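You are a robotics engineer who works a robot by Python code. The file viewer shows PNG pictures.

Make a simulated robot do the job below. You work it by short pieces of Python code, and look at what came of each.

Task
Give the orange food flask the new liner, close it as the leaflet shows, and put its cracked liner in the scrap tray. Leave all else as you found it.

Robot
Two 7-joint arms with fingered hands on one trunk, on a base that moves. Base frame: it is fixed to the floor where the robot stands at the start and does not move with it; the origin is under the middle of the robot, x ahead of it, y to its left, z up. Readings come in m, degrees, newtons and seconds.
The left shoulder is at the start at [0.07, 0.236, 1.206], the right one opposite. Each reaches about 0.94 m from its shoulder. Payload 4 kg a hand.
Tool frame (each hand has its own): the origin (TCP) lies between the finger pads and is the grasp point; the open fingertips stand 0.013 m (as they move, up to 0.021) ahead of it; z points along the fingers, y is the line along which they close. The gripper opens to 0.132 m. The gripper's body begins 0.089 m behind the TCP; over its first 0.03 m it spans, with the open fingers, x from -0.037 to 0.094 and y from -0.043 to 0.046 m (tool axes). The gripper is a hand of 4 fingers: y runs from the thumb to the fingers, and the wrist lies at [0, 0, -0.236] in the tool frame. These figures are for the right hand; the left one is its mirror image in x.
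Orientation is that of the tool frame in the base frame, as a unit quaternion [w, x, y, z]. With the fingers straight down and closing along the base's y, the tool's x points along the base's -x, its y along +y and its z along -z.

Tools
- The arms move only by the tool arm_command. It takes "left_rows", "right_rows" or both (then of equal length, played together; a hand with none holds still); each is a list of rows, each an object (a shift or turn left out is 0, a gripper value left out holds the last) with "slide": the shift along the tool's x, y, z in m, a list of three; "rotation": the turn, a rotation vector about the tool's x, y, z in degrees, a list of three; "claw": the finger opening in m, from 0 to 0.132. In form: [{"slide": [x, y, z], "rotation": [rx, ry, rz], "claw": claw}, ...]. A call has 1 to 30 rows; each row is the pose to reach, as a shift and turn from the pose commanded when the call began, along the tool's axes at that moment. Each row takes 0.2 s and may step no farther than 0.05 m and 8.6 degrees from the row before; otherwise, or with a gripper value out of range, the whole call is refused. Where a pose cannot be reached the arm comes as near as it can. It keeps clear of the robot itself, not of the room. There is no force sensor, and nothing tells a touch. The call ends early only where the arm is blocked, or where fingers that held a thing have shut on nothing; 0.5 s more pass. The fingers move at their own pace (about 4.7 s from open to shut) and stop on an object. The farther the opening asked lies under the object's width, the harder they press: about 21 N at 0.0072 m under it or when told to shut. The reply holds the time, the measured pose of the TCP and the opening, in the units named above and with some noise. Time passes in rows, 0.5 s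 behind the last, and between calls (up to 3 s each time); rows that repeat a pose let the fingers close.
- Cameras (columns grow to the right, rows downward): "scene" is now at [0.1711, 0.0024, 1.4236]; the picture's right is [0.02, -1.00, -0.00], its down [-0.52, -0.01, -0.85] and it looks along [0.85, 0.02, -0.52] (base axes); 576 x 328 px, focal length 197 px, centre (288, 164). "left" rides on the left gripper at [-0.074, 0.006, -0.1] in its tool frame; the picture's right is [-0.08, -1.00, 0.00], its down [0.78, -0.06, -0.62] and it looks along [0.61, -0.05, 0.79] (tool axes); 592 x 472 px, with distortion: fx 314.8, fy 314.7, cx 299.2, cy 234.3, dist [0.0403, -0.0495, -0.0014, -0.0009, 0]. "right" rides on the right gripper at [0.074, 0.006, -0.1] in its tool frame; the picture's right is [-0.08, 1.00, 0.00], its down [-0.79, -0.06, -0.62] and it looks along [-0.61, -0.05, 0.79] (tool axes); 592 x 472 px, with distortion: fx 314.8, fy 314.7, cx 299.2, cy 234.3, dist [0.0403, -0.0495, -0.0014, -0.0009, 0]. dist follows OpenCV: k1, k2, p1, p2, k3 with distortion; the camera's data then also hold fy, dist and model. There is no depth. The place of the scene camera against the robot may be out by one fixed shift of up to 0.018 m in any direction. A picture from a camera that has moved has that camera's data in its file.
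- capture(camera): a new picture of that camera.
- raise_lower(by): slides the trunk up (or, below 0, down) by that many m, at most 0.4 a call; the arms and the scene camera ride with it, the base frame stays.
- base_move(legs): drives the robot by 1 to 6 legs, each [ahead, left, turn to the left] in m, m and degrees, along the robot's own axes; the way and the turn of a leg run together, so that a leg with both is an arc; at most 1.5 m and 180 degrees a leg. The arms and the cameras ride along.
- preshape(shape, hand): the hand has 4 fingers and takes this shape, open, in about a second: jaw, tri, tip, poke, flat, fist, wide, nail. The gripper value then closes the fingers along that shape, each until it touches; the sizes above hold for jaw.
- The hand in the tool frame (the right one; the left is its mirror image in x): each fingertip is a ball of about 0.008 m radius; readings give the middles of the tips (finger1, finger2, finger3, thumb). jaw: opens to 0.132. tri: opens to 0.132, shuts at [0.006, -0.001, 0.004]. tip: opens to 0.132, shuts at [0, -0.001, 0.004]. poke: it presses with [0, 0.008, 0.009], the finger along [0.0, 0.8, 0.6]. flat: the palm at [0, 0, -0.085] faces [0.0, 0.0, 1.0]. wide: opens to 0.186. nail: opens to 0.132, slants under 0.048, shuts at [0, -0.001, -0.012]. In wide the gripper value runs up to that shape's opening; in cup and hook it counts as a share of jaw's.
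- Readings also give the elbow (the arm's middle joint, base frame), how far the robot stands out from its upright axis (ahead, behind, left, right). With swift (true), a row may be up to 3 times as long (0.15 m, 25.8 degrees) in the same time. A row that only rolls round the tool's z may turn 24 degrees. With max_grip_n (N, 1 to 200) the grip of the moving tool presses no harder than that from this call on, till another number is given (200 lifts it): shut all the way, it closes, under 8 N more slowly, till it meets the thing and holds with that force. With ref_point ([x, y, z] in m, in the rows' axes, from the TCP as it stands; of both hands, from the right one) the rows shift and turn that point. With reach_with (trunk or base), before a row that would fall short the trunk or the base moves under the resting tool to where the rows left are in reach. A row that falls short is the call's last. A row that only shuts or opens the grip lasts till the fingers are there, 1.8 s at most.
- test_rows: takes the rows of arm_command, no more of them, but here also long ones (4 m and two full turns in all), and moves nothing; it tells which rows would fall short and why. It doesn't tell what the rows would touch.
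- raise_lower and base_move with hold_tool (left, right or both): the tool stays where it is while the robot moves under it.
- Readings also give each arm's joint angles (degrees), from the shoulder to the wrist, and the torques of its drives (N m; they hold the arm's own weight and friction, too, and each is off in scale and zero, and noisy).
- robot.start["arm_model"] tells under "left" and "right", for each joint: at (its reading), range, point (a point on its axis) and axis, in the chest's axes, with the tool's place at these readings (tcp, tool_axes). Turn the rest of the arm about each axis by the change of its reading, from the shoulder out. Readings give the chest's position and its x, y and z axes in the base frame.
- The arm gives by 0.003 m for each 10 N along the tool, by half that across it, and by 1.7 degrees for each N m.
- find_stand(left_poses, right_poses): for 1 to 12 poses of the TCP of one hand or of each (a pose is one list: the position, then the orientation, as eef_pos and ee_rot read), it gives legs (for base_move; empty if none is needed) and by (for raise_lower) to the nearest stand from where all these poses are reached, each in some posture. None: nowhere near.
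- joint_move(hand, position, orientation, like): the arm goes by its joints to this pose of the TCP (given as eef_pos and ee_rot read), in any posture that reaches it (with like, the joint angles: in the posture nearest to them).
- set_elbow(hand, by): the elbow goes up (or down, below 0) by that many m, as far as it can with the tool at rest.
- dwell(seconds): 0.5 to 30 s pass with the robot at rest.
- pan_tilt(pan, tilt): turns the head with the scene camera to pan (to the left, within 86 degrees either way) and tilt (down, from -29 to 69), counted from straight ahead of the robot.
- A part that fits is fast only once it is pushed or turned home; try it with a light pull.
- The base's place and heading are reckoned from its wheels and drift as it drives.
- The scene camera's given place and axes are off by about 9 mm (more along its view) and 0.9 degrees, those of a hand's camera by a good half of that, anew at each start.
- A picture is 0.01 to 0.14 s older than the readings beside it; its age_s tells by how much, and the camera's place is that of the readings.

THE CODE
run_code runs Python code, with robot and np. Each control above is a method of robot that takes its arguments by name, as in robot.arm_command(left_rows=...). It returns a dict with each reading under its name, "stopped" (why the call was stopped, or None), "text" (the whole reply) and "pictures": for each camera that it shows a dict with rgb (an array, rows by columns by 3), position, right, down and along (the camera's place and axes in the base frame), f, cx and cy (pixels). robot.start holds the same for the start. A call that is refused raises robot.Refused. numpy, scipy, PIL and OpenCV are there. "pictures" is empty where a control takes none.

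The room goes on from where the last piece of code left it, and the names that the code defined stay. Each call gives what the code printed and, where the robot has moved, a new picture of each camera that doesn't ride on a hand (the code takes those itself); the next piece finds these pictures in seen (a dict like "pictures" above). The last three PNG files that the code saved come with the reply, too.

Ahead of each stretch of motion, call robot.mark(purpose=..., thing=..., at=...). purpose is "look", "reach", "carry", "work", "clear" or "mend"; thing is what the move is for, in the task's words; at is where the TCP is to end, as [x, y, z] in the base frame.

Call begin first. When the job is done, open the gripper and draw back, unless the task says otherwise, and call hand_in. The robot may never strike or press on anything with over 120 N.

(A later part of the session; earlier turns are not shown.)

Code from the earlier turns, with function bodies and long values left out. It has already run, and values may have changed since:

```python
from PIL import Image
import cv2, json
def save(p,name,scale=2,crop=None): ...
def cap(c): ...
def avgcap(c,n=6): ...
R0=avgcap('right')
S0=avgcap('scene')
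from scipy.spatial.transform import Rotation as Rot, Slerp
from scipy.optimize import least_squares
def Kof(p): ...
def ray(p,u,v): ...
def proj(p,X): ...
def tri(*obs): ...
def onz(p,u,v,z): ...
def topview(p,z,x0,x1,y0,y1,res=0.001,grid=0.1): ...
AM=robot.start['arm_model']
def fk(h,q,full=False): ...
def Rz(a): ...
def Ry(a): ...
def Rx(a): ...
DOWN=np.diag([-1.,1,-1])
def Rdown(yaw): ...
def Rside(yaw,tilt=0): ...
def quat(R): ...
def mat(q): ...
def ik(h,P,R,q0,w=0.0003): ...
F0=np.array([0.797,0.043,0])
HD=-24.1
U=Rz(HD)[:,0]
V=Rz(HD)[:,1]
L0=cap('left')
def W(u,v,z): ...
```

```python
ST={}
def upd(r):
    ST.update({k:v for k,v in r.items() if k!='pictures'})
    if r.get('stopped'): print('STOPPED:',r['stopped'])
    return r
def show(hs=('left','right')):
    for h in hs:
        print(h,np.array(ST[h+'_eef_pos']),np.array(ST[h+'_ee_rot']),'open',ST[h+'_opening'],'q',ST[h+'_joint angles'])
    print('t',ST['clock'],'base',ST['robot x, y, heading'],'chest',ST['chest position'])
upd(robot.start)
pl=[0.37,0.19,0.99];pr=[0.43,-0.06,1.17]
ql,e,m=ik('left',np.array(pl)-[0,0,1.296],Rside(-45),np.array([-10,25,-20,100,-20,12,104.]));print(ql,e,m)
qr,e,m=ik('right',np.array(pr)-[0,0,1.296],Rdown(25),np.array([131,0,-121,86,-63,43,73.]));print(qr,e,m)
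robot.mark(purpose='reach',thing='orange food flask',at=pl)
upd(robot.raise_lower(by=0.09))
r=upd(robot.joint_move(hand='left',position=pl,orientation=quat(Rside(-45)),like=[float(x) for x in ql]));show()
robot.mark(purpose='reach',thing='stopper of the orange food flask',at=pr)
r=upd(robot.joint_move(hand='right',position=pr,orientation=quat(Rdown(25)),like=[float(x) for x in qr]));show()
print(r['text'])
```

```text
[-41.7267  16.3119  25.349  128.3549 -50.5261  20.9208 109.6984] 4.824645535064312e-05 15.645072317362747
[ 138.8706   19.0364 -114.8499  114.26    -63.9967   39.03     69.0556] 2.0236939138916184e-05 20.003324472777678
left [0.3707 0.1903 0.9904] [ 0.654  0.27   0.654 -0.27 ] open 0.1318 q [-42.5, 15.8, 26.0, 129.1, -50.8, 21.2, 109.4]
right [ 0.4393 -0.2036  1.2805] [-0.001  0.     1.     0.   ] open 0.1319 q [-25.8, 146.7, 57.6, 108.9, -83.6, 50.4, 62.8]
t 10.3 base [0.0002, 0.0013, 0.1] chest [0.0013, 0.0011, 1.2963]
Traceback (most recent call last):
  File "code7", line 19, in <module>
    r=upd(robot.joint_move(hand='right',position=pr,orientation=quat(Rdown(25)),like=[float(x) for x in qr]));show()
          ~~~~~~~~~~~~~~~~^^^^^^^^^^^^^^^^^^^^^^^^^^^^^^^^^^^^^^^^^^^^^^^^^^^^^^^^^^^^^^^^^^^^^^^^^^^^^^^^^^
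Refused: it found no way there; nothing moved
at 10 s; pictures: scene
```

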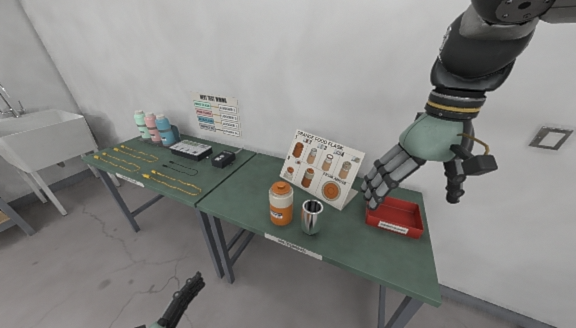

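```python
S1=avgcap('scene');R1=avgcap('right')
q0=np.array(ST['right_joint angles'])
for pr,yaw in [([0.43,-0.06,1.17],25),([0.45,-0.15,1.17],25),([0.43,-0.2,1.15],40),([0.43,-0.25,1.12],40)]:
    qr,e,m=ik('right',np.array(pr)-[0,0,1.296],Rdown(yaw),np.array([131,0,-121,86,-63,43,73.]));print(pr,qr.round(),e,m)
    for s in np.linspace(0,1,7):
        P,T,pts=fk('right',q0+(qr-q0)*s,True);print('   ',P+[0,0,1.296],T[:,2],pts[3])
def rows_to(h,poses,P0=None,R0_=None):
    P0=np.array(ST[h+'_eef_pos']) if P0 is None else P0
    R0_=mat(ST[h+'_ee_rot']) if R0_ is None else R0_
    return [dict(slide=[float(x) for x in R0_.T@(np.array(P)-P0)],rotation=[float(x) for x in Rot.from_matrix(R0_.T@R).as_rotvec(degrees=True)]) for P,R in poses]
print(robot.test_rows(right_rows=rows_to('right',[([0.43,-0.06,1.17],Rdown(25)),([0.5,0.05,1.15],Rdown(15))]))['text'])
print(robot.test_rows(right_rows=rows_to('right',[([0.43,-0.2,1.1],Rdown(25)),([0.5,0.0,1.05],Rdown(15))]))['text'])
save(R1,'r0.png',2)
```

```text
[0.43, -0.06, 1.17] [ 139.   19. -115.  114.  -64.   39.   69.] 2.0236939138916184e-05 20.003324472777678
    [ 0.4342 -0.2037  1.2834] [ 0.0055  0.0005 -1.    ] [ 0.2128 -0.404   0.2682]
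    [ 0.425  -0.3572  1.3131] [ 0.2153  0.2318 -0.9487] [ 0.0865 -0.5097  0.215 ]
    [ 0.4223 -0.3878  1.2636] [ 0.3082  0.5482 -0.7775] [ 0.0517 -0.5723  0.09  ]
    [ 0.4549 -0.2844  1.2272] [ 0.1768  0.7915 -0.585 ] [ 0.1295 -0.5783 -0.0083]
    [ 0.4517 -0.1251  1.2288] [-0.1011  0.7986 -0.5934] [ 0.2551 -0.5284 -0.0018]
    [ 0.4121 -0.0256  1.2035] [-0.2191  0.5065 -0.834 ] [ 0.3302 -0.4363  0.1076]
    [ 0.43 -0.06  1.17] [-0.      0.0001 -1.    ] [ 0.2971 -0.3218  0.2469]
[0.45, -0.15, 1.17] [ 141.   30. -122.  116.  -68.   38.   56.] 2.4295327733158493e-05 15.842172200678533
    [ 0.4342 -0.2037  1.2834] [ 0.0055  0.0005 -1.    ] [ 0.2128 -0.404   0.2682]
    [ 0.421  -0.3632  1.3115] [ 0.2026  0.1893 -0.9608] [ 0.085  -0.5032  0.2233]
    [ 0.4096 -0.405   1.2573] [ 0.2948  0.482  -0.8251] [ 0.0405 -0.5667  0.1071]
    [ 0.439  -0.3191  1.207 ] [ 0.1929  0.7244 -0.6618] [ 0.1028 -0.5822  0.0088]
    [ 0.449  -0.181   1.1956] [-0.0475  0.7481 -0.6619] [ 0.2178 -0.5494  0.004 ]
    [ 0.4308 -0.1013  1.1769] [-0.1631  0.4808 -0.8616] [ 0.2954 -0.4787  0.0996]
    [ 0.45 -0.15  1.17] [ 0.      0.0001 -1.    ] [ 0.2749 -0.3855  0.236 ]
[0.43, -0.2, 1.15] [ 142.   39. -124.  123.  -71.   33.   38.] 3.0025168954375702e-05 13.062869758979986
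    [ 0.4342 -0.2037  1.2834] [ 0.0055  0.0005 -1.    ] [ 0.2128 -0.404   0.2682]
    [ 0.4168 -0.3653  1.3084] [ 0.1915  0.1441 -0.9709] [ 0.0846 -0.4974  0.2301]
    [ 0.3972 -0.4135  1.2517] [ 0.2802  0.4077 -0.8691] [ 0.0318 -0.5608  0.1216]
    [ 0.4195 -0.34    1.1927] [ 0.2054  0.6458 -0.7354] [ 0.0798 -0.5833  0.0229]
    [ 0.4319 -0.2168  1.172 ] [ 0.0008  0.6872 -0.7265] [ 0.1844 -0.5635  0.0064]
    [ 0.4191 -0.1483  1.1538] [-0.1141  0.4493 -0.8861] [ 0.2641 -0.5093  0.0862]
    [ 0.43 -0.2   1.15] [-0.      0.0001 -1.    ] [ 0.257  -0.4334  0.2149]
[0.43, -0.25, 1.12] [ 140.   47. -127.  124.  -74.   28.   31.] 3.635157281633399e-05 10.450583090704797
    [ 0.4342 -0.2037  1.2834] [ 0.0055  0.0005 -1.    ] [ 0.2128 -0.404   0.2682]
    [ 0.4162 -0.3713  1.3053] [ 0.1836  0.1043 -0.9775] [ 0.0858 -0.4924  0.2355]
    [ 0.3899 -0.4307  1.2438] [ 0.2677  0.3366 -0.9028] [ 0.0263 -0.5554  0.1338]
    [ 0.4076 -0.3709  1.1717] [ 0.2149  0.5664 -0.7956] [ 0.0612 -0.5826  0.0343]
    [ 0.4259 -0.2596  1.1381] [ 0.0415  0.6249 -0.7797] [ 0.1557 -0.5725  0.0054]
    [ 0.422  -0.1977  1.1188] [-0.0741  0.4189 -0.9051] [ 0.2377 -0.5315  0.0675]
    [ 0.43 -0.25  1.12] [-0.0001  0.0001 -1.    ] [ 0.2459 -0.4702  0.1852]
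right hand would fall short: row 1, 2 (row 1: joint 2, 5 at its end (1 is at the shoulder); short by 0.125 m and 18.0 degrees; another posture of the arm reaches the last pose; with reach_with the robot looks for a place from which the rows are in reach)
right fingertips at the last pose, as now bent (base frame): [[0.459, 0.115, 1.146], [0.481, 0.121, 1.146], [0.503, 0.127, 1.146], [0.519, -0.023, 1.147]]
right hand would fall short: row 2 (row 2: joint 1, 2, 5 at its end (1 is at the shoulder); short by 0.142 m and 6.0 degrees; another posture of the arm reaches the last pose; with reach_with the robot looks for a place from which the rows are in reach)
right fingertips at the last pose, as now bent (base frame): [[0.459, 0.065, 1.046], [0.481, 0.071, 1.046], [0.503, 0.077, 1.046], [0.52, -0.073, 1.047]]
at 10 s; pictures: scene, r0.png
```

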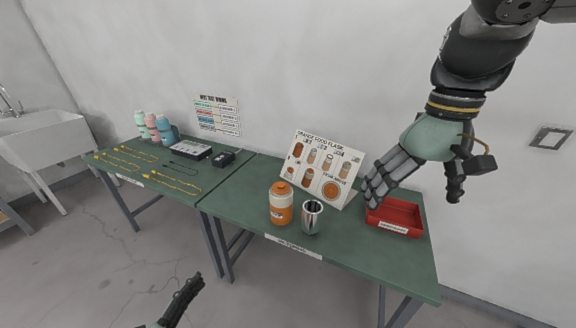

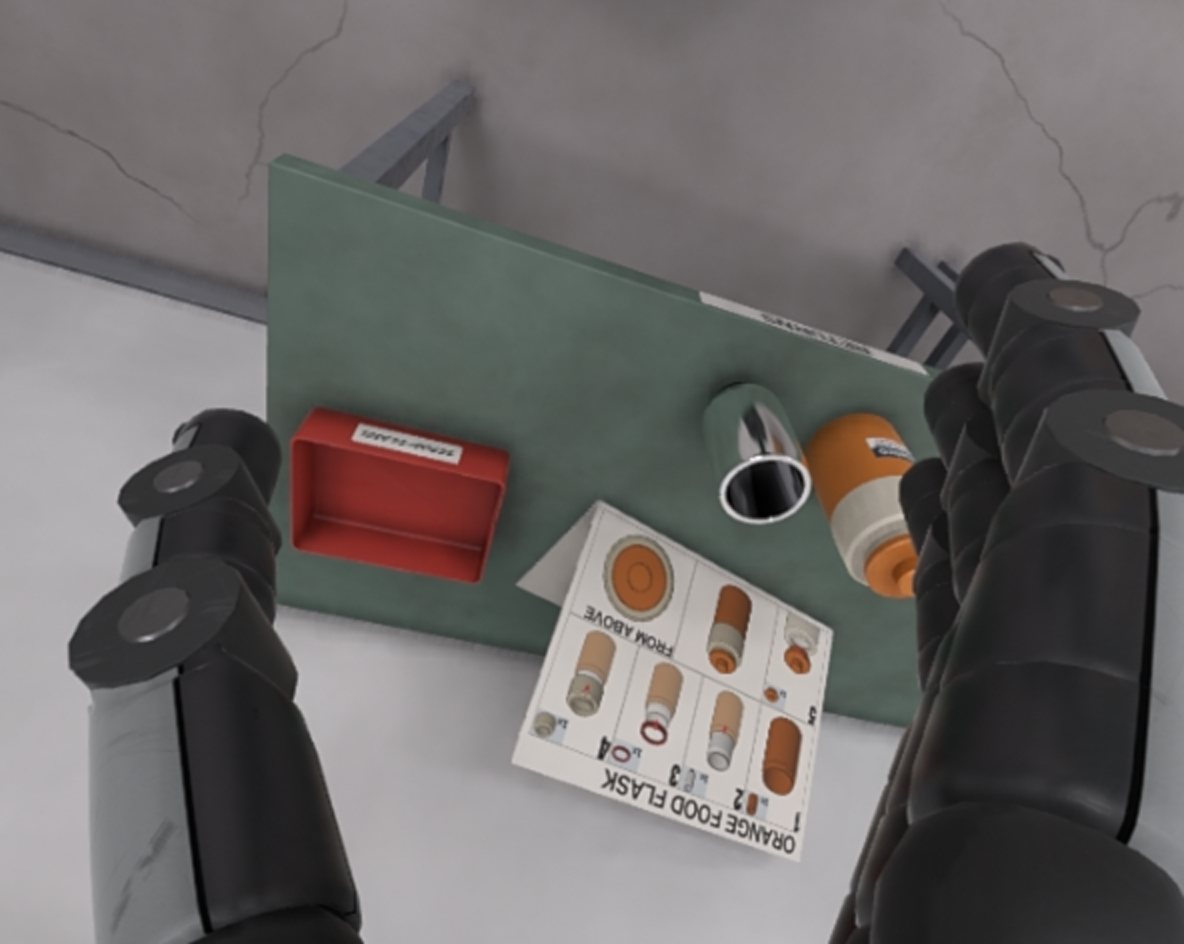

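```python
ok=False
for pr,yaw in [([0.45,-0.13,1.18],25),([0.45,-0.2,1.18],25),([0.45,-0.26,1.18],25)]:
    qr,e,m=ik('right',np.array(pr)-[0,0,1.296],Rdown(yaw),np.array([131,0,-121,86,-63,43,73.]))
    try:
        robot.mark(purpose='reach',thing='stopper of the orange food flask',at=pr)
        r=upd(robot.joint_move(hand='right',position=pr,orientation=quat(Rdown(yaw)),like=[float(x) for x in qr]));show();ok=True;break
    except robot.Refused as ex: print(pr,ex)
print(ST['stands out'])
```

```text
[0.45, -0.13, 1.18] it found no way there; nothing moved
[0.45, -0.2, 1.18] it found no way there; nothing moved
[0.45, -0.26, 1.18] it found no way there; nothing moved
[0.494, 0.288, 0.469, 0.483]
at 10 s; pictures: scene
```

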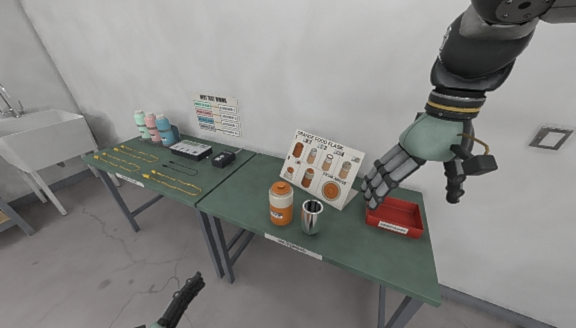

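```python
def dev(h,q0,q1):
    Ps=[fk(h,q0+(q1-q0)*s) for s in np.linspace(0,1,21)]
    a,b=Ps[0][0],Ps[-1][0];d=[]
    for P,T in Ps:
        s=np.clip((P-a)@(b-a)/((b-a)@(b-a)),0,1);d.append(np.linalg.norm(P-a-s*(b-a)))
    d2=[np.linalg.norm(P-a-s*(b-a)) for (P,T),s in zip(Ps,np.linspace(0,1,21))]
    return round(max(d),3),round(max(d2),3),round(min(P[2] for P,T in Ps)-min(a[2],b[2]),3),round(max(np.degrees(np.arccos(-T[2,2])) for P,T in Ps))
rng=np.random.default_rng(0);rg=np.array(AM['right']['range'])
for pr,R in [([0.43,-0.06,1.17],Rdown(25)),([0.5,0.0,1.17],Rdown(15)),([0.5,0.05,1.17],Rdown(15)),([0.55,-0.1,1.17],Rdown(15)),([0.45,-0.05,1.1],Rdown(15)),([0.45,-0.35,1.1],Rdown(15)),([0.45,-0.1,1.17],Rx(30)@Rdown(25)),([0.45,-0.2,1.17],Rx(40)@Rdown(25))]:
    sols=[]
    for i in range(12):
        q,e,m=ik('right',np.array(pr)-[0,0,1.296],R,rng.uniform(rg[:,0],rg[:,1]))
        if e<0.002 and all(np.abs(q-s).max()>8 for s in sols): sols.append(q)
    print(pr)
    for q in sols: print('    ',q.round(),dev('right',q0,q))
print(dev('left',np.array(AM['left']['at']),ql))
```

```text
[0.43, -0.06, 1.17]
code10:8: RuntimeWarning: invalid value encountered in arccos
  return round(max(d),3),round(max(d2),3),round(min(P[2] for P,T in Ps)-min(a[2],b[2]),3),round(max(np.degrees(np.arccos(-T[2,2])) for P,T in Ps))
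Traceback (most recent call last):
  File "code10", line 16, in <module>
    for q in sols: print('    ',q.round(),dev('right',q0,q))
                                          ~~~^^^^^^^^^^^^^^
  File "code10", line 8, in dev
    return round(max(d),3),round(max(d2),3),round(min(P[2] for P,T in Ps)-min(a[2],b[2]),3),round(max(np.degrees(np.arccos(-T[2,2])) for P,T in Ps))
                                                                                            ~~~~~^^^^^^^^^^^^^^^^^^^^^^^^^^^^^^^^^^^^^^^^^^^^^^^^^^^
ValueError: cannot convert float NaN to integer
at 10 s; pictures: none, as the robot has not moved
```

```python
def dev(h,q0,q1):
    Ps=[fk(h,q0+(q1-q0)*s) for s in np.linspace(0,1,21)]
    a,b=Ps[0][0],Ps[-1][0];d=[]
    for P,T in Ps:
        s=np.clip((P-a)@(b-a)/((b-a)@(b-a)),0,1);d.append(np.linalg.norm(P-a-s*(b-a)))
    d2=[np.linalg.norm(P-a-s*(b-a)) for (P,T),s in zip(Ps,np.linspace(0,1,21))]
    return np.array([max(d),max(d2),min(P[2] for P,T in Ps)-min(a[2],b[2]),max(np.degrees(np.arccos(np.clip(-T[2,2],-1,1))) for P,T in Ps)])
for pr,R in [([0.43,-0.06,1.17],Rdown(25)),([0.45,-0.26,1.18],Rdown(25)),([0.5,0.0,1.17],Rdown(15)),([0.55,-0.1,1.17],Rdown(15)),([0.45,-0.05,1.1],Rdown(15)),([0.45,-0.35,1.1],Rdown(15)),([0.45,-0.1,1.17],Rx(30)@Rdown(25)),([0.45,-0.2,1.17],Rx(40)@Rdown(25))]:
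    sols=[]
    for i in range(12):
        q,e,m=ik('right',np.array(pr)-[0,0,1.296],R,rng.uniform(rg[:,0],rg[:,1]))
        if e<0.002 and all(np.abs(q-s).max()>8 for s in sols): sols.append(q)
    print(pr)
    for q in sols: print('    ',q.round(),dev('right',q0,q))
print(dev('left',np.array(AM['left']['at']),ql))
```

```text
[0.43, -0.06, 1.17]
     [ 139.   19. -115.  114.  -64.   39.   69.] [ 0.1906  0.2348  0.     56.2387]
[0.45, -0.26, 1.18]
     [ 148.   42. -131.  117.  -75.   37.   39.] [ 0.2004  0.2138 -0.0195 45.1571]
     [-26. 142.  40. 117. -67.  40.  41.] [0.0064 0.0066 0.     0.6654]
[0.5, 0.0, 1.17]
     [ 135.    5. -119.   93.  -63.   44.   72.] [ 0.2036  0.2657 -0.0039 64.4908]
[0.55, -0.1, 1.17]
     [ 135.   14. -127.   90.  -66.   43.   57.] [ 0.221   0.2542 -0.0229 60.4403]
[0.45, -0.05, 1.1]
     [ 129.   16. -117.  112.  -62.   29.   79.] [ 0.2019  0.2469  0.     54.2597]
[0.45, -0.35, 1.1]
     [-27. 133.  25. 118. -62.  28.  40.] [0.021  0.0211 0.     1.0962]
     [143. -19. 137. 119.  45.  33.  72.] [  0.7998   0.8078  -0.1242 128.3695]
     [ 141.   57. -135.  116.  -79.   23.   36.] [ 0.1984  0.2229 -0.0166 34.7106]
[0.45, -0.1, 1.17]
     [ 120.   52. -100.  120.  -61.   31.   56.] [ 0.2097  0.2479  0.     49.5162]
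     [-39. 133.  51. 122. -39.  36.  61.] [ 0.0223  0.0228  0.     30.005 ]
[0.45, -0.2, 1.17]
     [151.   1. 147. 117.  69.  38.  78.] [  0.824    0.842   -0.258  116.0187]
     [116.  71. -98. 117. -65.  40.  37.] [ 0.2313  0.2359  0.     48.4153]
     [-26. 119.  30. 119. -37.  45.  45.] [ 0.0195  0.0217  0.     40.0012]
[  0.3668   0.4203   0.     110.6927]
at 10 s; pictures: none, as the robot has not moved
```

```python
ok=False
for pr,yaw in [([0.43,-0.06,1.17],25),([0.42,-0.06,1.12],15),([0.40,-0.08,1.2],15),([0.45,-0.10,1.12],0)]:
    try:
        robot.mark(purpose='reach',thing='stopper of the orange food flask',at=pr)
        r=upd(robot.joint_move(hand='right',position=pr,orientation=quat(Rdown(yaw))));show();ok=True;break
    except robot.Refused as ex: print(pr,ex)
```

```text
[0.43, -0.06, 1.17] it found no way there; nothing moved
[0.42, -0.06, 1.12] it found no way there; nothing moved
[0.4, -0.08, 1.2] it found no way there; nothing moved
[0.45, -0.1, 1.12] it found no way there; nothing moved
at 10 s; pictures: scene
```

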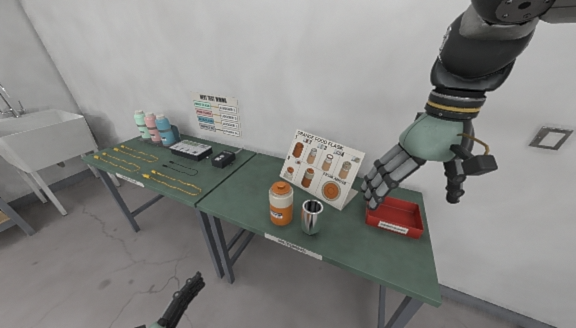

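```python
from scipy.optimize import minimize
pr=[0.43,-0.06,1.17]
qr,e,m=ik('right',np.array(pr)-[0,0,1.296],Rdown(25),np.array([131,0,-121,86,-63,43,73.]))
def plen(qs,wr=0.15):
    L=0;A=0
    for a,b in zip(qs[:-1],qs[1:]):
        Ps=[fk('right',a+(b-a)*s) for s in np.linspace(0,1,7)]
        for (P,T),(P2,T2) in zip(Ps[:-1],Ps[1:]):
            L+=np.linalg.norm(P2-P);A+=Rot.from_matrix(T2@T.T).magnitude()
    return L+wr*A,L,np.degrees(A)
print(plen([q0,(q0+qr)/2,qr]))
bd=[(-60,160),(20,100),(-140,140),(10,128),(-80,80),(-100,100),(-160,160)]
res=[]
for s0 in (0.4,0.6):
    s=minimize(lambda q:plen([q0,q,qr])[0]*100,q0+(qr-q0)*s0,bounds=bd,options=dict(maxiter=40))
    qm=s.x;P,T=fk('right',qm);print(qm.round(),plen([q0,qm,qr]),P+[0,0,1.296],T[:,2],dev('right',q0,qm),dev('right',qm,qr));res.append((s.fun,qm))
qm=min(res,key=lambda x:x[0])[1]
```

```text
(np.float64(1.0959340741594938), np.float64(0.6826988714300146), np.float64(157.84422041754746))
[ -1. 100.  35. 128. -64.  47.  63.] (np.float64(0.8956747904124663), np.float64(0.5002188879492839), np.float64(151.0530279645166)) [ 0.3916 -0.2408  1.2621] [ 0.1734  0.6378 -0.7504] [ 0.0339  0.0389  0.     41.3724] [ 0.1037  0.13   -0.0027 64.71  ]
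[ -1. 100.  35. 128. -64.  47.  63.] (np.float64(0.8956747904001728), np.float64(0.5002184576858282), np.float64(151.05319230835477)) [ 0.3916 -0.2408  1.2621] [ 0.1734  0.6378 -0.7504] [ 0.0339  0.0389  0.     41.3724] [ 0.1037  0.13   -0.0027 64.7101]
at 10 s; pictures: none, as the robot has not moved
```

```python
bd[1]=(20,84)
s=minimize(lambda q:plen([q0,q,qr])[0]*100,q0+(qr-q0)*0.5,bounds=bd,options=dict(maxiter=40))
qm=s.x;P,T=fk('right',qm);P=P+np.array(ST['chest position']);print(qm.round(),plen([q0,qm,qr]),P,T[:,2],dev('right',q0,qm),dev('right',qm,qr))
robot.mark(purpose='reach',thing='stopper of the orange food flask',at=pr)
r=upd(robot.joint_move(hand='right',position=[float(x) for x in P],orientation=quat(T),like=[float(x) for x in qm]));show()
r=upd(robot.joint_move(hand='right',position=pr,orientation=quat(Rdown(25)),like=[float(x) for x in qr]));show()
```

```text
[ 56.  84. -18. 128. -80.  52.  47.] (np.float64(0.9631162471531665), np.float64(0.6081385401361122), np.float64(135.59149622205783)) [ 0.3502 -0.2347  1.2374] [-0.0127  0.7328 -0.6804] [ 0.1272  0.1336  0.     47.1287] [ 0.0778  0.0978 -0.0004 51.4057]
left [0.3702 0.1897 0.9904] [ 0.654  0.271  0.653 -0.268] open 0.1318 q [-42.4, 15.7, 25.9, 129.1, -50.8, 21.2, 109.4]
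right [ 0.3499 -0.2366  1.2372] [ 0.051 -0.134  0.907  0.395] open 0.1319 q [55.4, 84.8, -17.5, 128.8, -78.9, 52.8, 47.5]
t 14.0 base [0.0002, 0.0013, 0.1] chest [0.0006, 0.0005, 1.2953]
left [0.3695 0.1898 0.9904] [ 0.654  0.27   0.653 -0.269] open 0.1318 q [-42.5, 15.7, 25.9, 129.0, -50.8, 21.3, 109.2]
right [ 0.4296 -0.0599  1.1694] [ 0.    -0.217  0.976 -0.002] open 0.1319 q [137.4, 20.1, -111.8, 115.1, -67.2, 38.2, 69.2]
t 18.3 base [0.0002, 0.0013, 0.1] chest [0.0028, 0.0023, 1.2972]
at 18 s; pictures: scene
```

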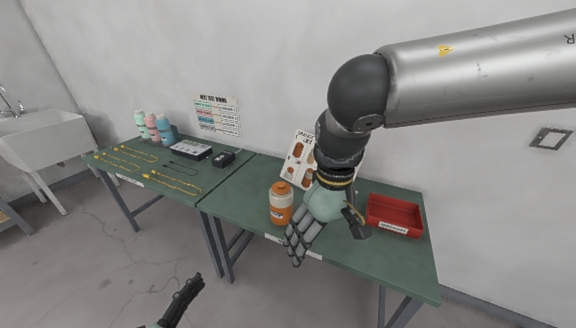

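```python
S2=avgcap('scene');R2=avgcap('right');save(R2,'r0.png',2)
robot.mark(purpose='reach',thing='orange food flask',at=[0.70,-0.05,1.17])
upd(robot.base_move(legs=[[0.282,0.158,-15]]));show()
robot.mark(purpose='look',thing='orange food flask',at=ST['right_eef_pos'])
upd(robot.pan_tilt(pan=-8,tilt=54))
S3=avgcap('scene');R3=avgcap('right');L3=avgcap('left')
save(R3['rgb'][::-1,::-1],'r1.png',2);save(L3,'l0.png',2)
```

```text
left [0.7038 0.2091 0.9888] [ 0.614  0.351  0.614 -0.351] open 0.1318 q [-42.5, 15.7, 25.9, 128.9, -50.8, 21.3, 109.2]
right [ 0.6965 -0.0465  1.1699] [-0.002 -0.091  0.996 -0.002] open 0.1319 q [137.4, 20.0, -111.8, 115.0, -67.2, 38.2, 69.2]
t 20.9 base [0.2968, 0.1187, -14.7] chest [0.2995, 0.12, 1.2952]
at 22 s; pictures: scene, r0.png, r1.png, l0.png
```

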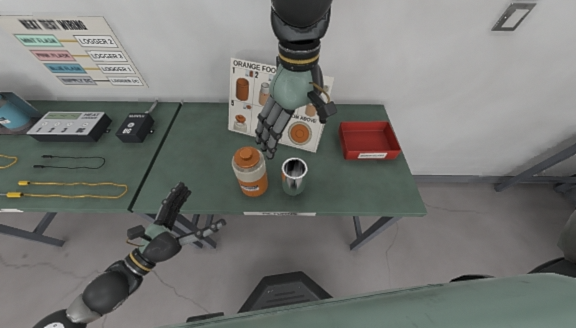

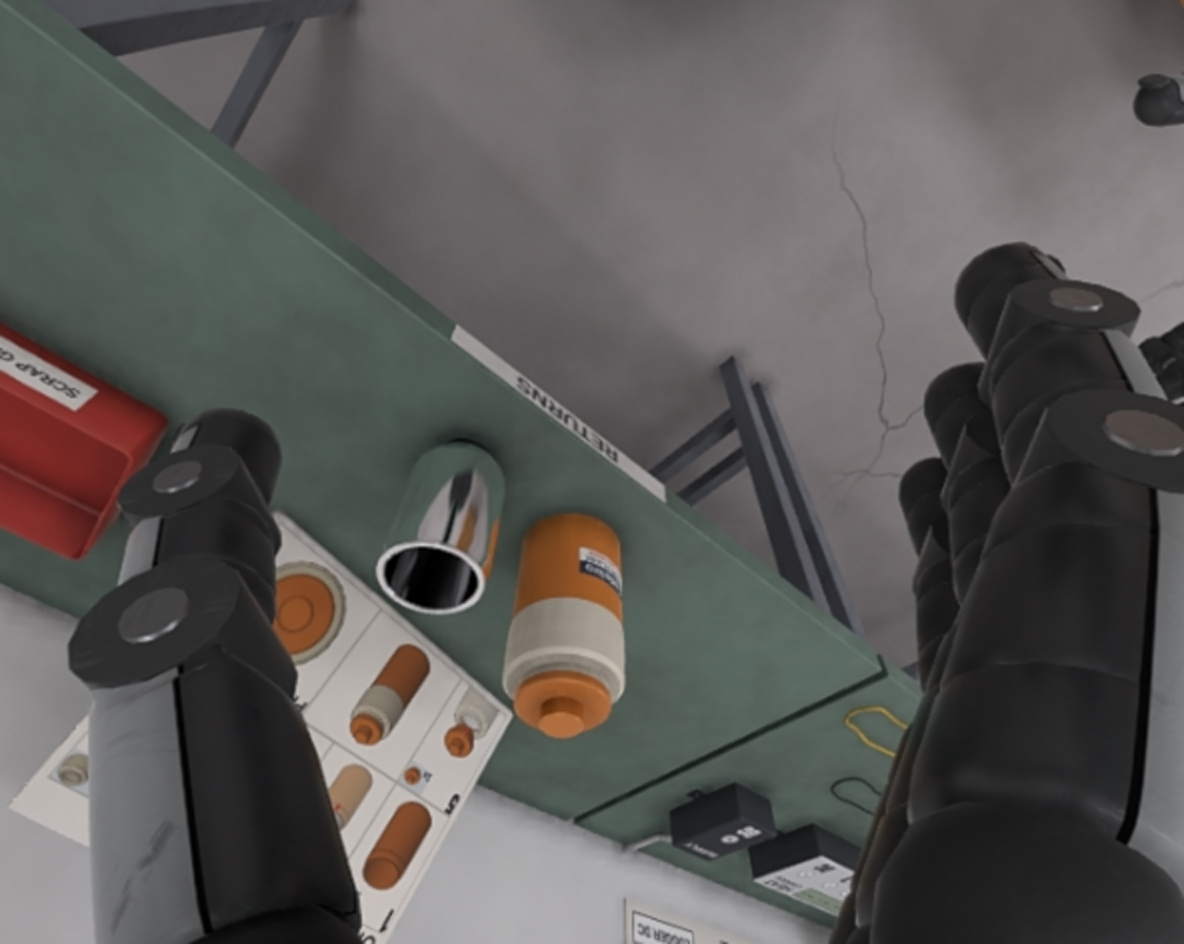

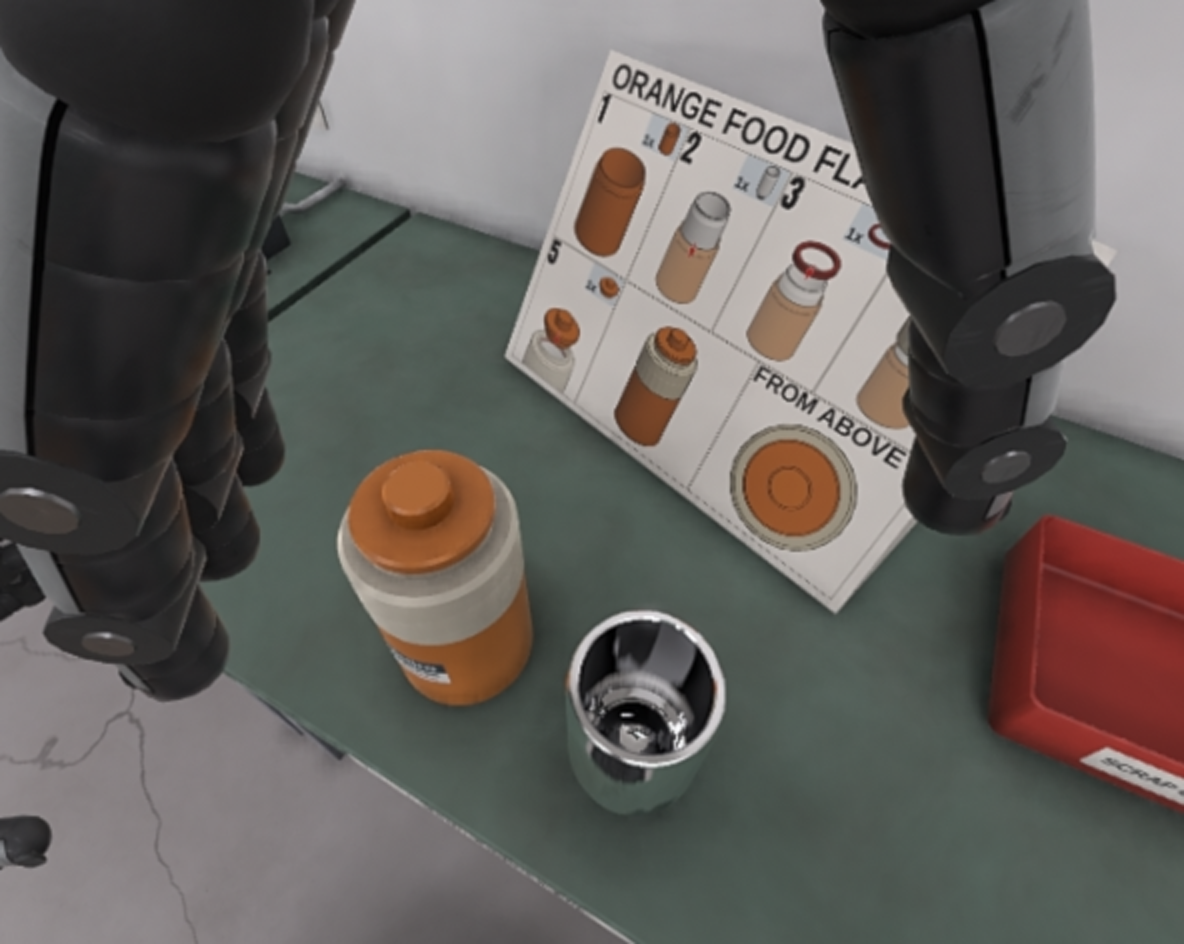

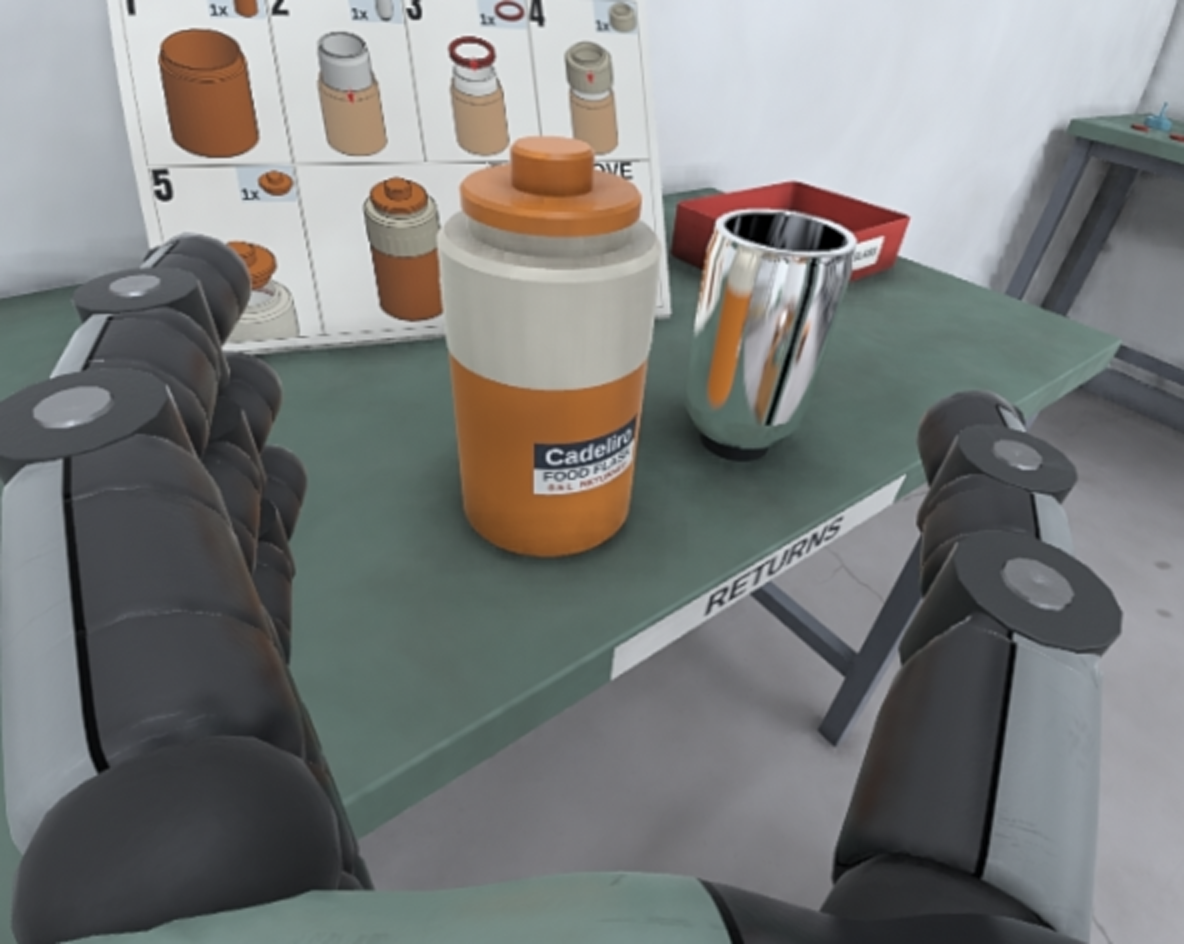

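```python
ST3=dict(ST)
def zoom(p,name,crop,scale,curves=(),pts=(),step=10):
    x0,y0,x1,y1=crop
    im=cv2.resize(np.ascontiguousarray(p['rgb'][y0:y1,x0:x1]),None,fx=scale,fy=scale,interpolation=cv2.INTER_CUBIC)
    T=lambda uv:(np.array(uv)-[x0,y0]+.5)*scale-.5
    if step:
        for x in range(-(-x0//step)*step,x1,step):
            c=int(T((x,0))[0]);cv2.line(im,(c,0),(c,8),(255,255,0),1)
            if x%(2*step)==0: cv2.putText(im,str(x),(c-12,20),0,0.4,(255,255,0),1)
        for y in range(-(-y0//step)*step,y1,step):
            c=int(T((0,y))[1]);cv2.line(im,(0,c),(8,c),(255,255,0),1)
            if y%(2*step)==0: cv2.putText(im,str(y),(10,c+4),0,0.4,(255,255,0),1)
    for cu in curves:
        for q in T(cu): 
            if np.all(np.abs(q)<1e4): cv2.circle(im,(int(round(q[0])),int(round(q[1]))),1,(0,255,255),-1)
    for q in pts:
        q=T(q);cv2.drawMarker(im,(int(round(q[0])),int(round(q[1]))),(255,0,255),0,10,1)
    Image.fromarray(im).save(name)
zoom(L3,'a.png',(200,50,440,290),5)
zoom(R3,'b.png',(210,50,440,260),5)
zoom(L3,'c.png',(60,0,340,180),5)
```

```text
at 22 s; pictures: a.png, b.png, c.png
```

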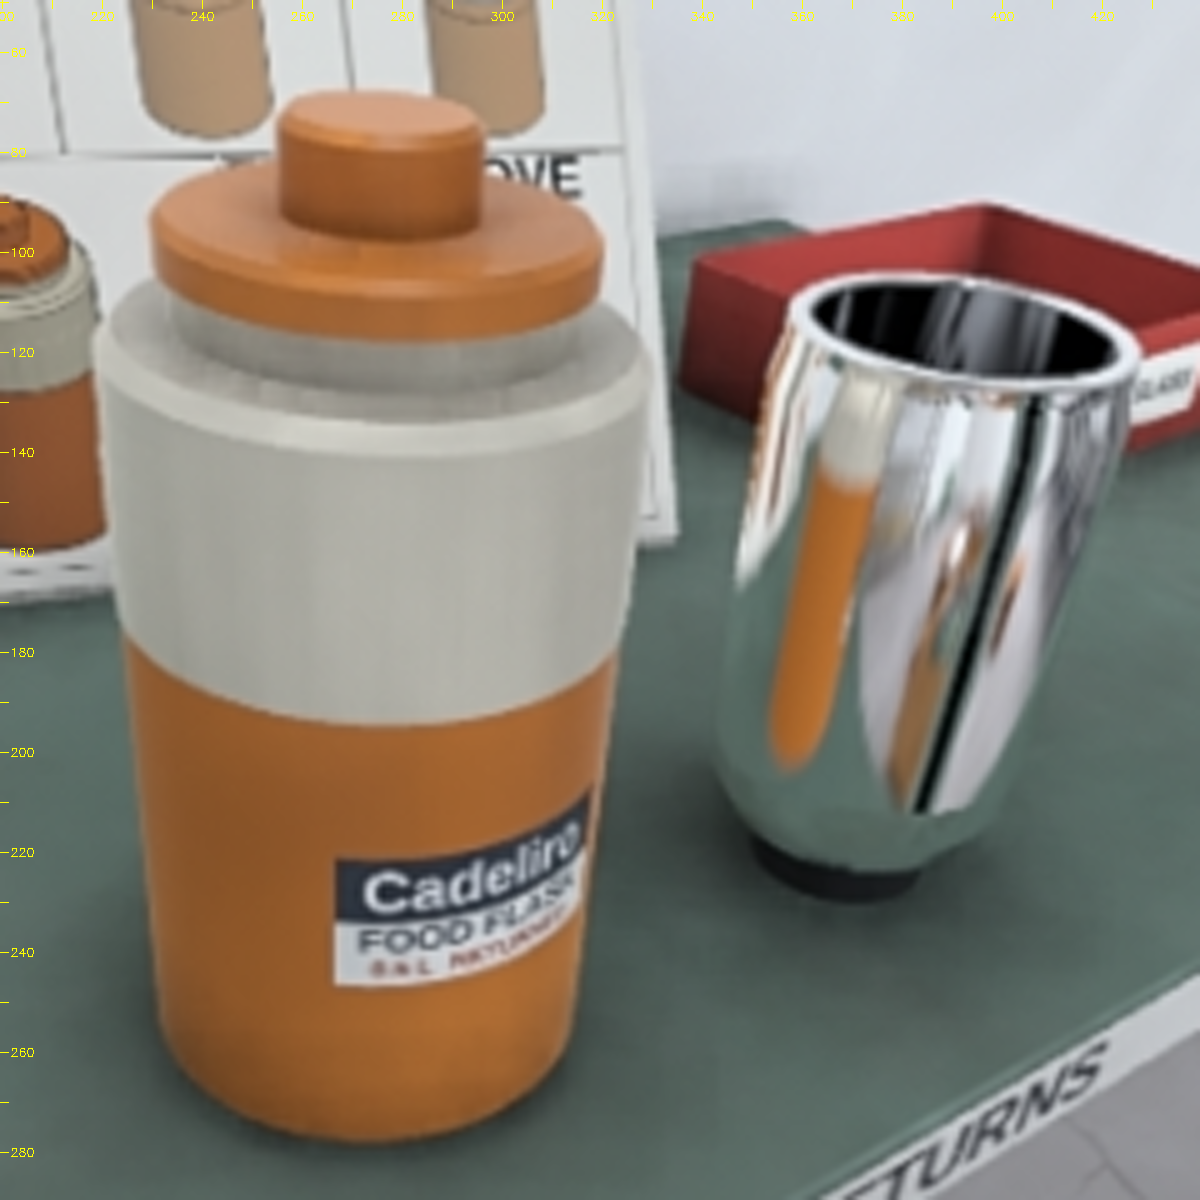

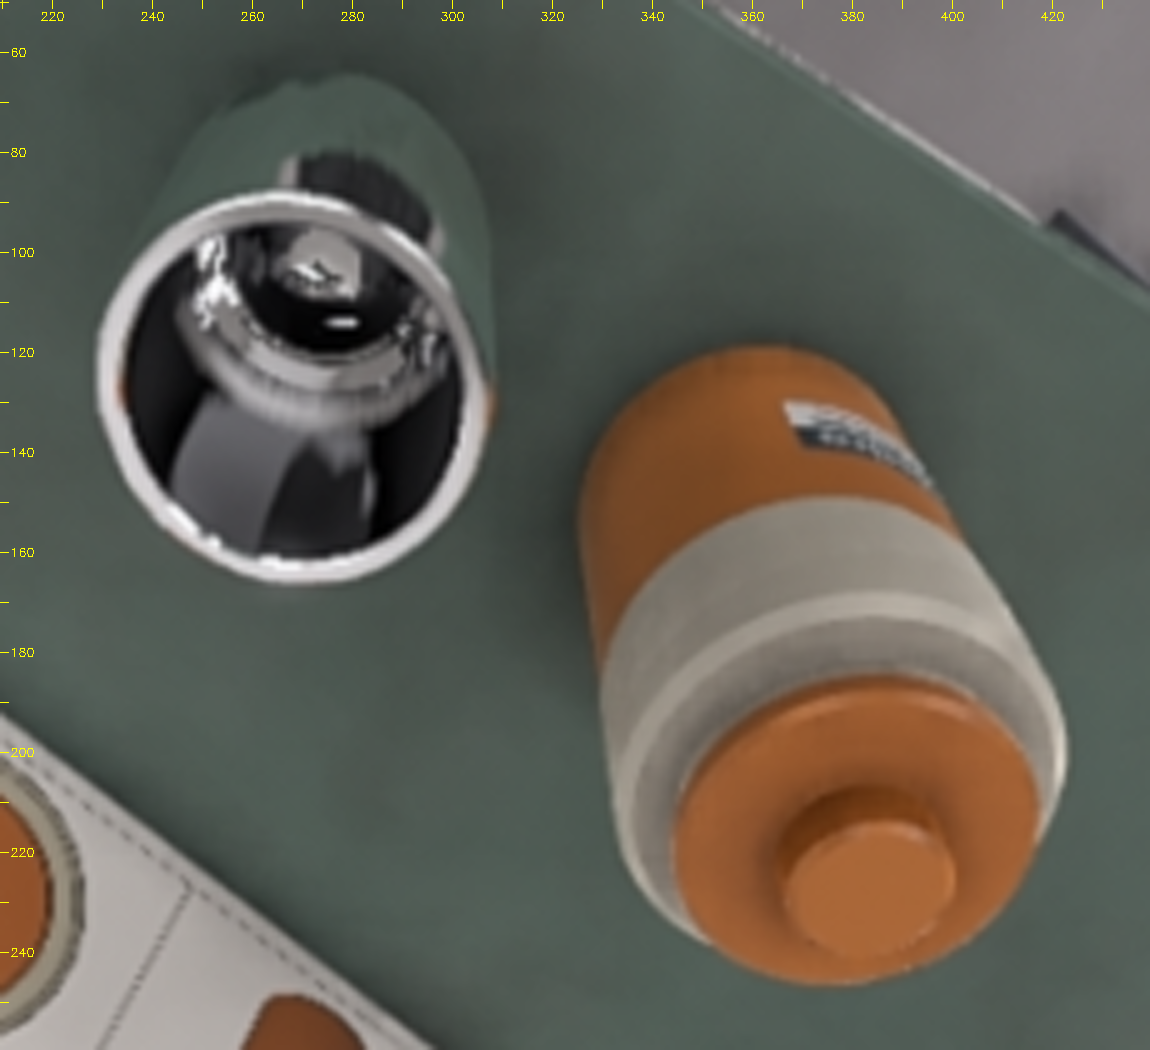

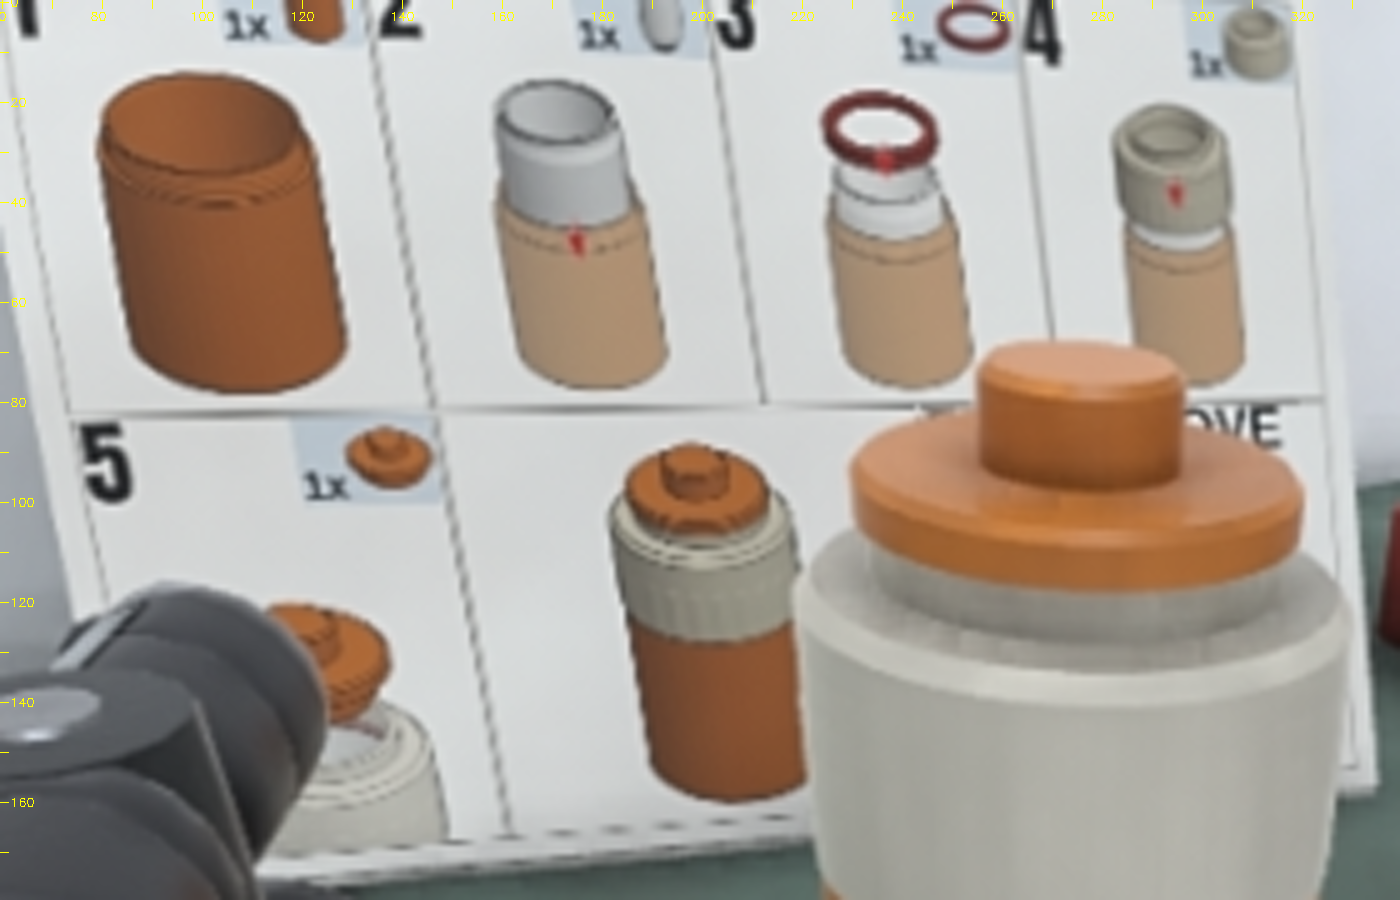

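```python
R3=avgcap('right',16);L3=avgcap('left',16);S3=avgcap('scene',10)
save(R3['rgb'][::-1,::-1],'a.png',12,(245,110,325,210))
save(R2['rgb'][::-1,::-1],'b.png',12,(330,55,410,145))
zoom(L3,'c.png',(100,100,170,180),12)
```

```text
at 22 s; pictures: a.png, b.png, c.png
```

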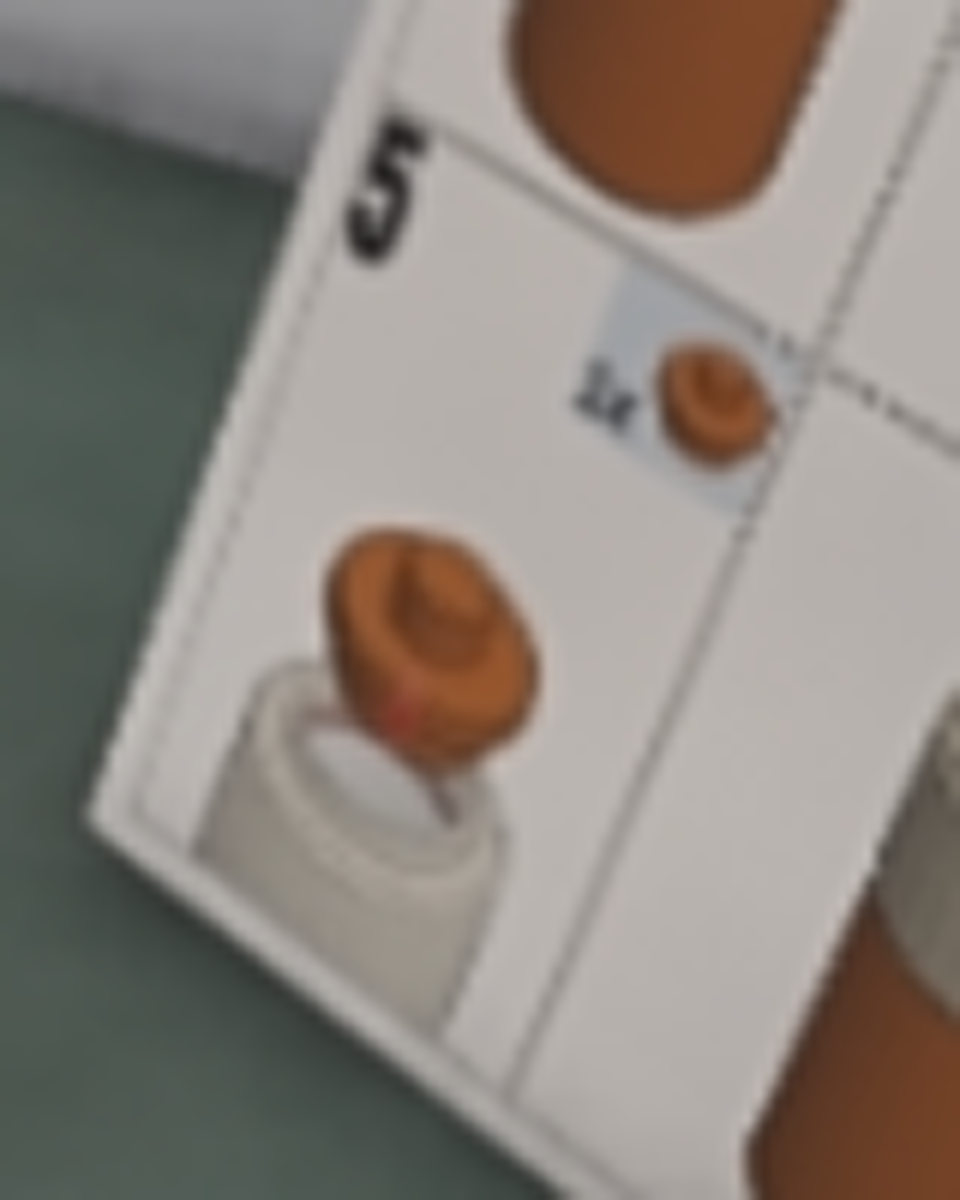

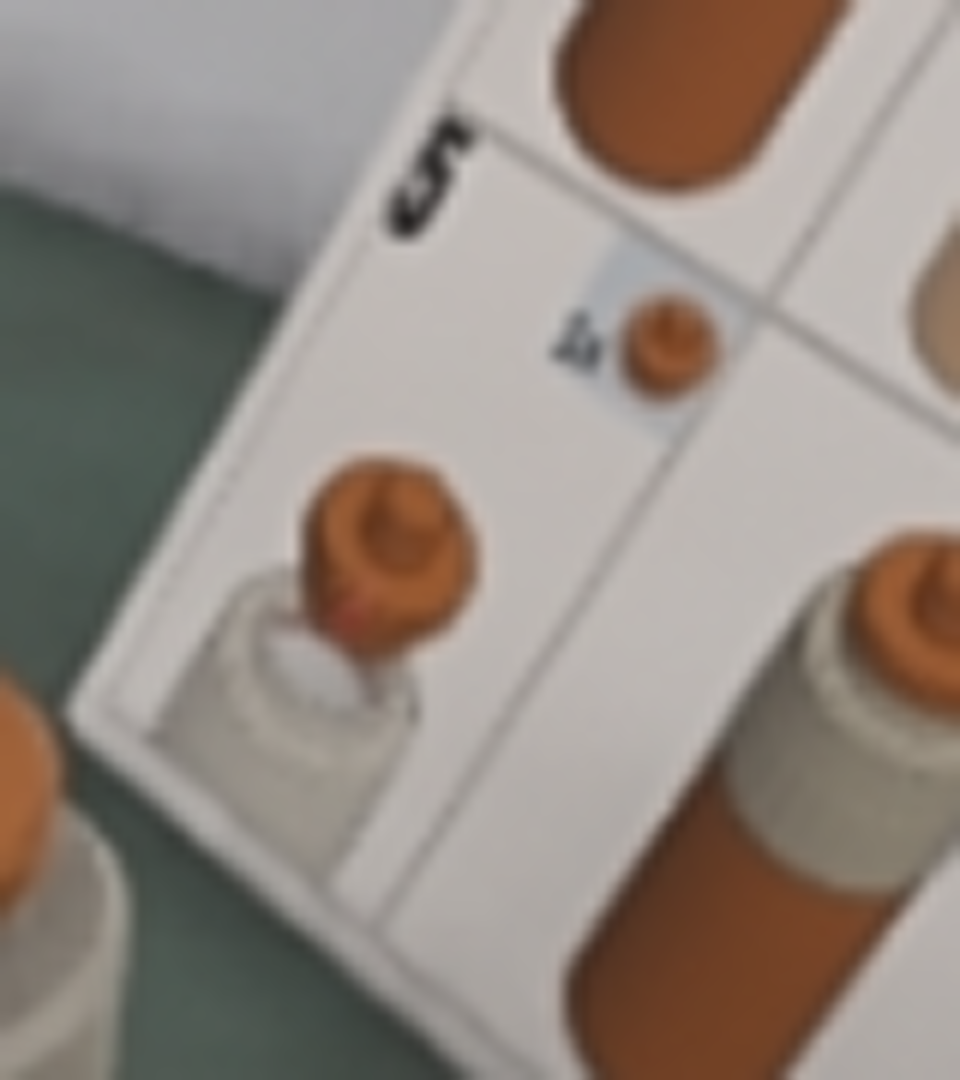

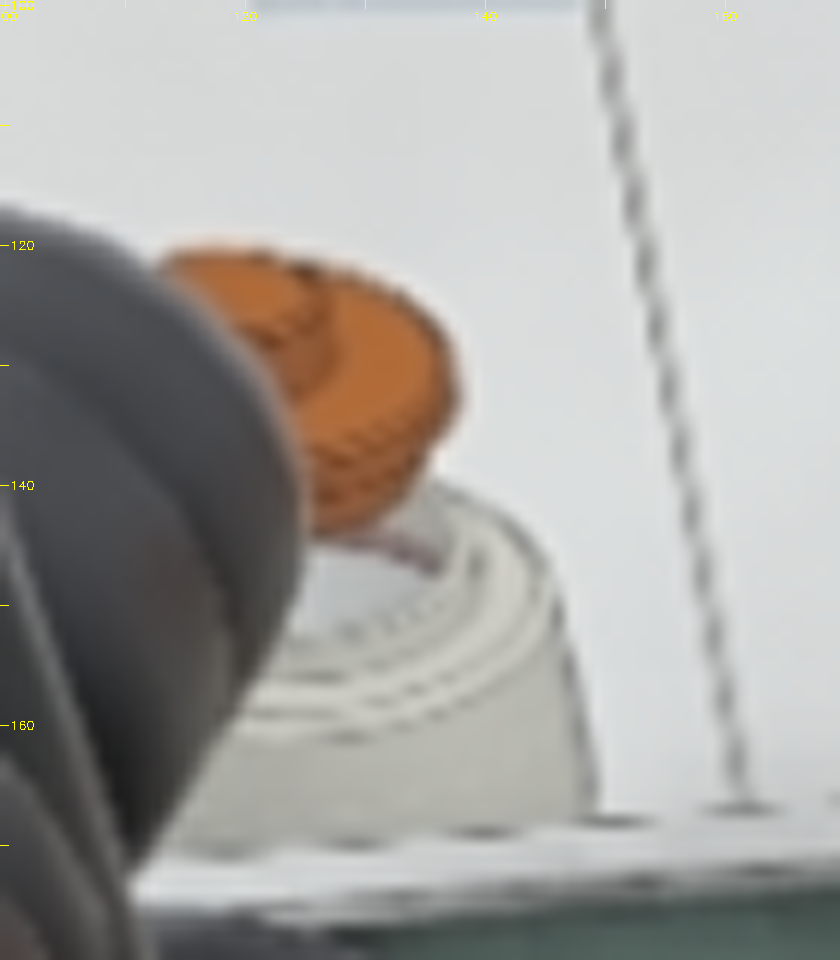

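```python
TIPS={'right':np.array([[0.023,0.074,0.005],[0,0.074,0.005],[-0.023,0.074,0.005],[0,-0.076,0.004]])}
TIPS['left']=TIPS['right']*[-1,1,1]
def sph(p,c,r,n=60):
    d=c-p['position'];D=np.linalg.norm(d);d=d/D
    a=np.cross(d,[0.3,0.2,1]);a/=np.linalg.norm(a);b=np.cross(d,a);t=np.linspace(0,2*np.pi,n)[:,None]
    return proj(p,c-d*r*r/D+r*np.sqrt(1-r*r/D/D)*(np.cos(t)*a+np.sin(t)*b))
def tipsW(st,h,t=None): return np.array(st[h+'_eef_pos'])+(TIPS[h] if t is None else np.array(t))@mat(st[h+'_ee_rot']).T
allt=np.r_[tipsW(ST3,'left'),tipsW(ST3,'right')]
zoom(R3,'a.png',(0,0,592,330),2.5,[sph(R3,c,0.008) for c in allt],step=20)
zoom(L3,'b.png',(0,60,592,330),2.5,[sph(L3,c,0.008) for c in allt[:4]],step=20)
zoom(S3,'c.png',(150,100,330,250),7,[sph(S3,c,0.008,16) for c in allt])
```

```text
at 22 s; pictures: a.png, b.png, c.png
```

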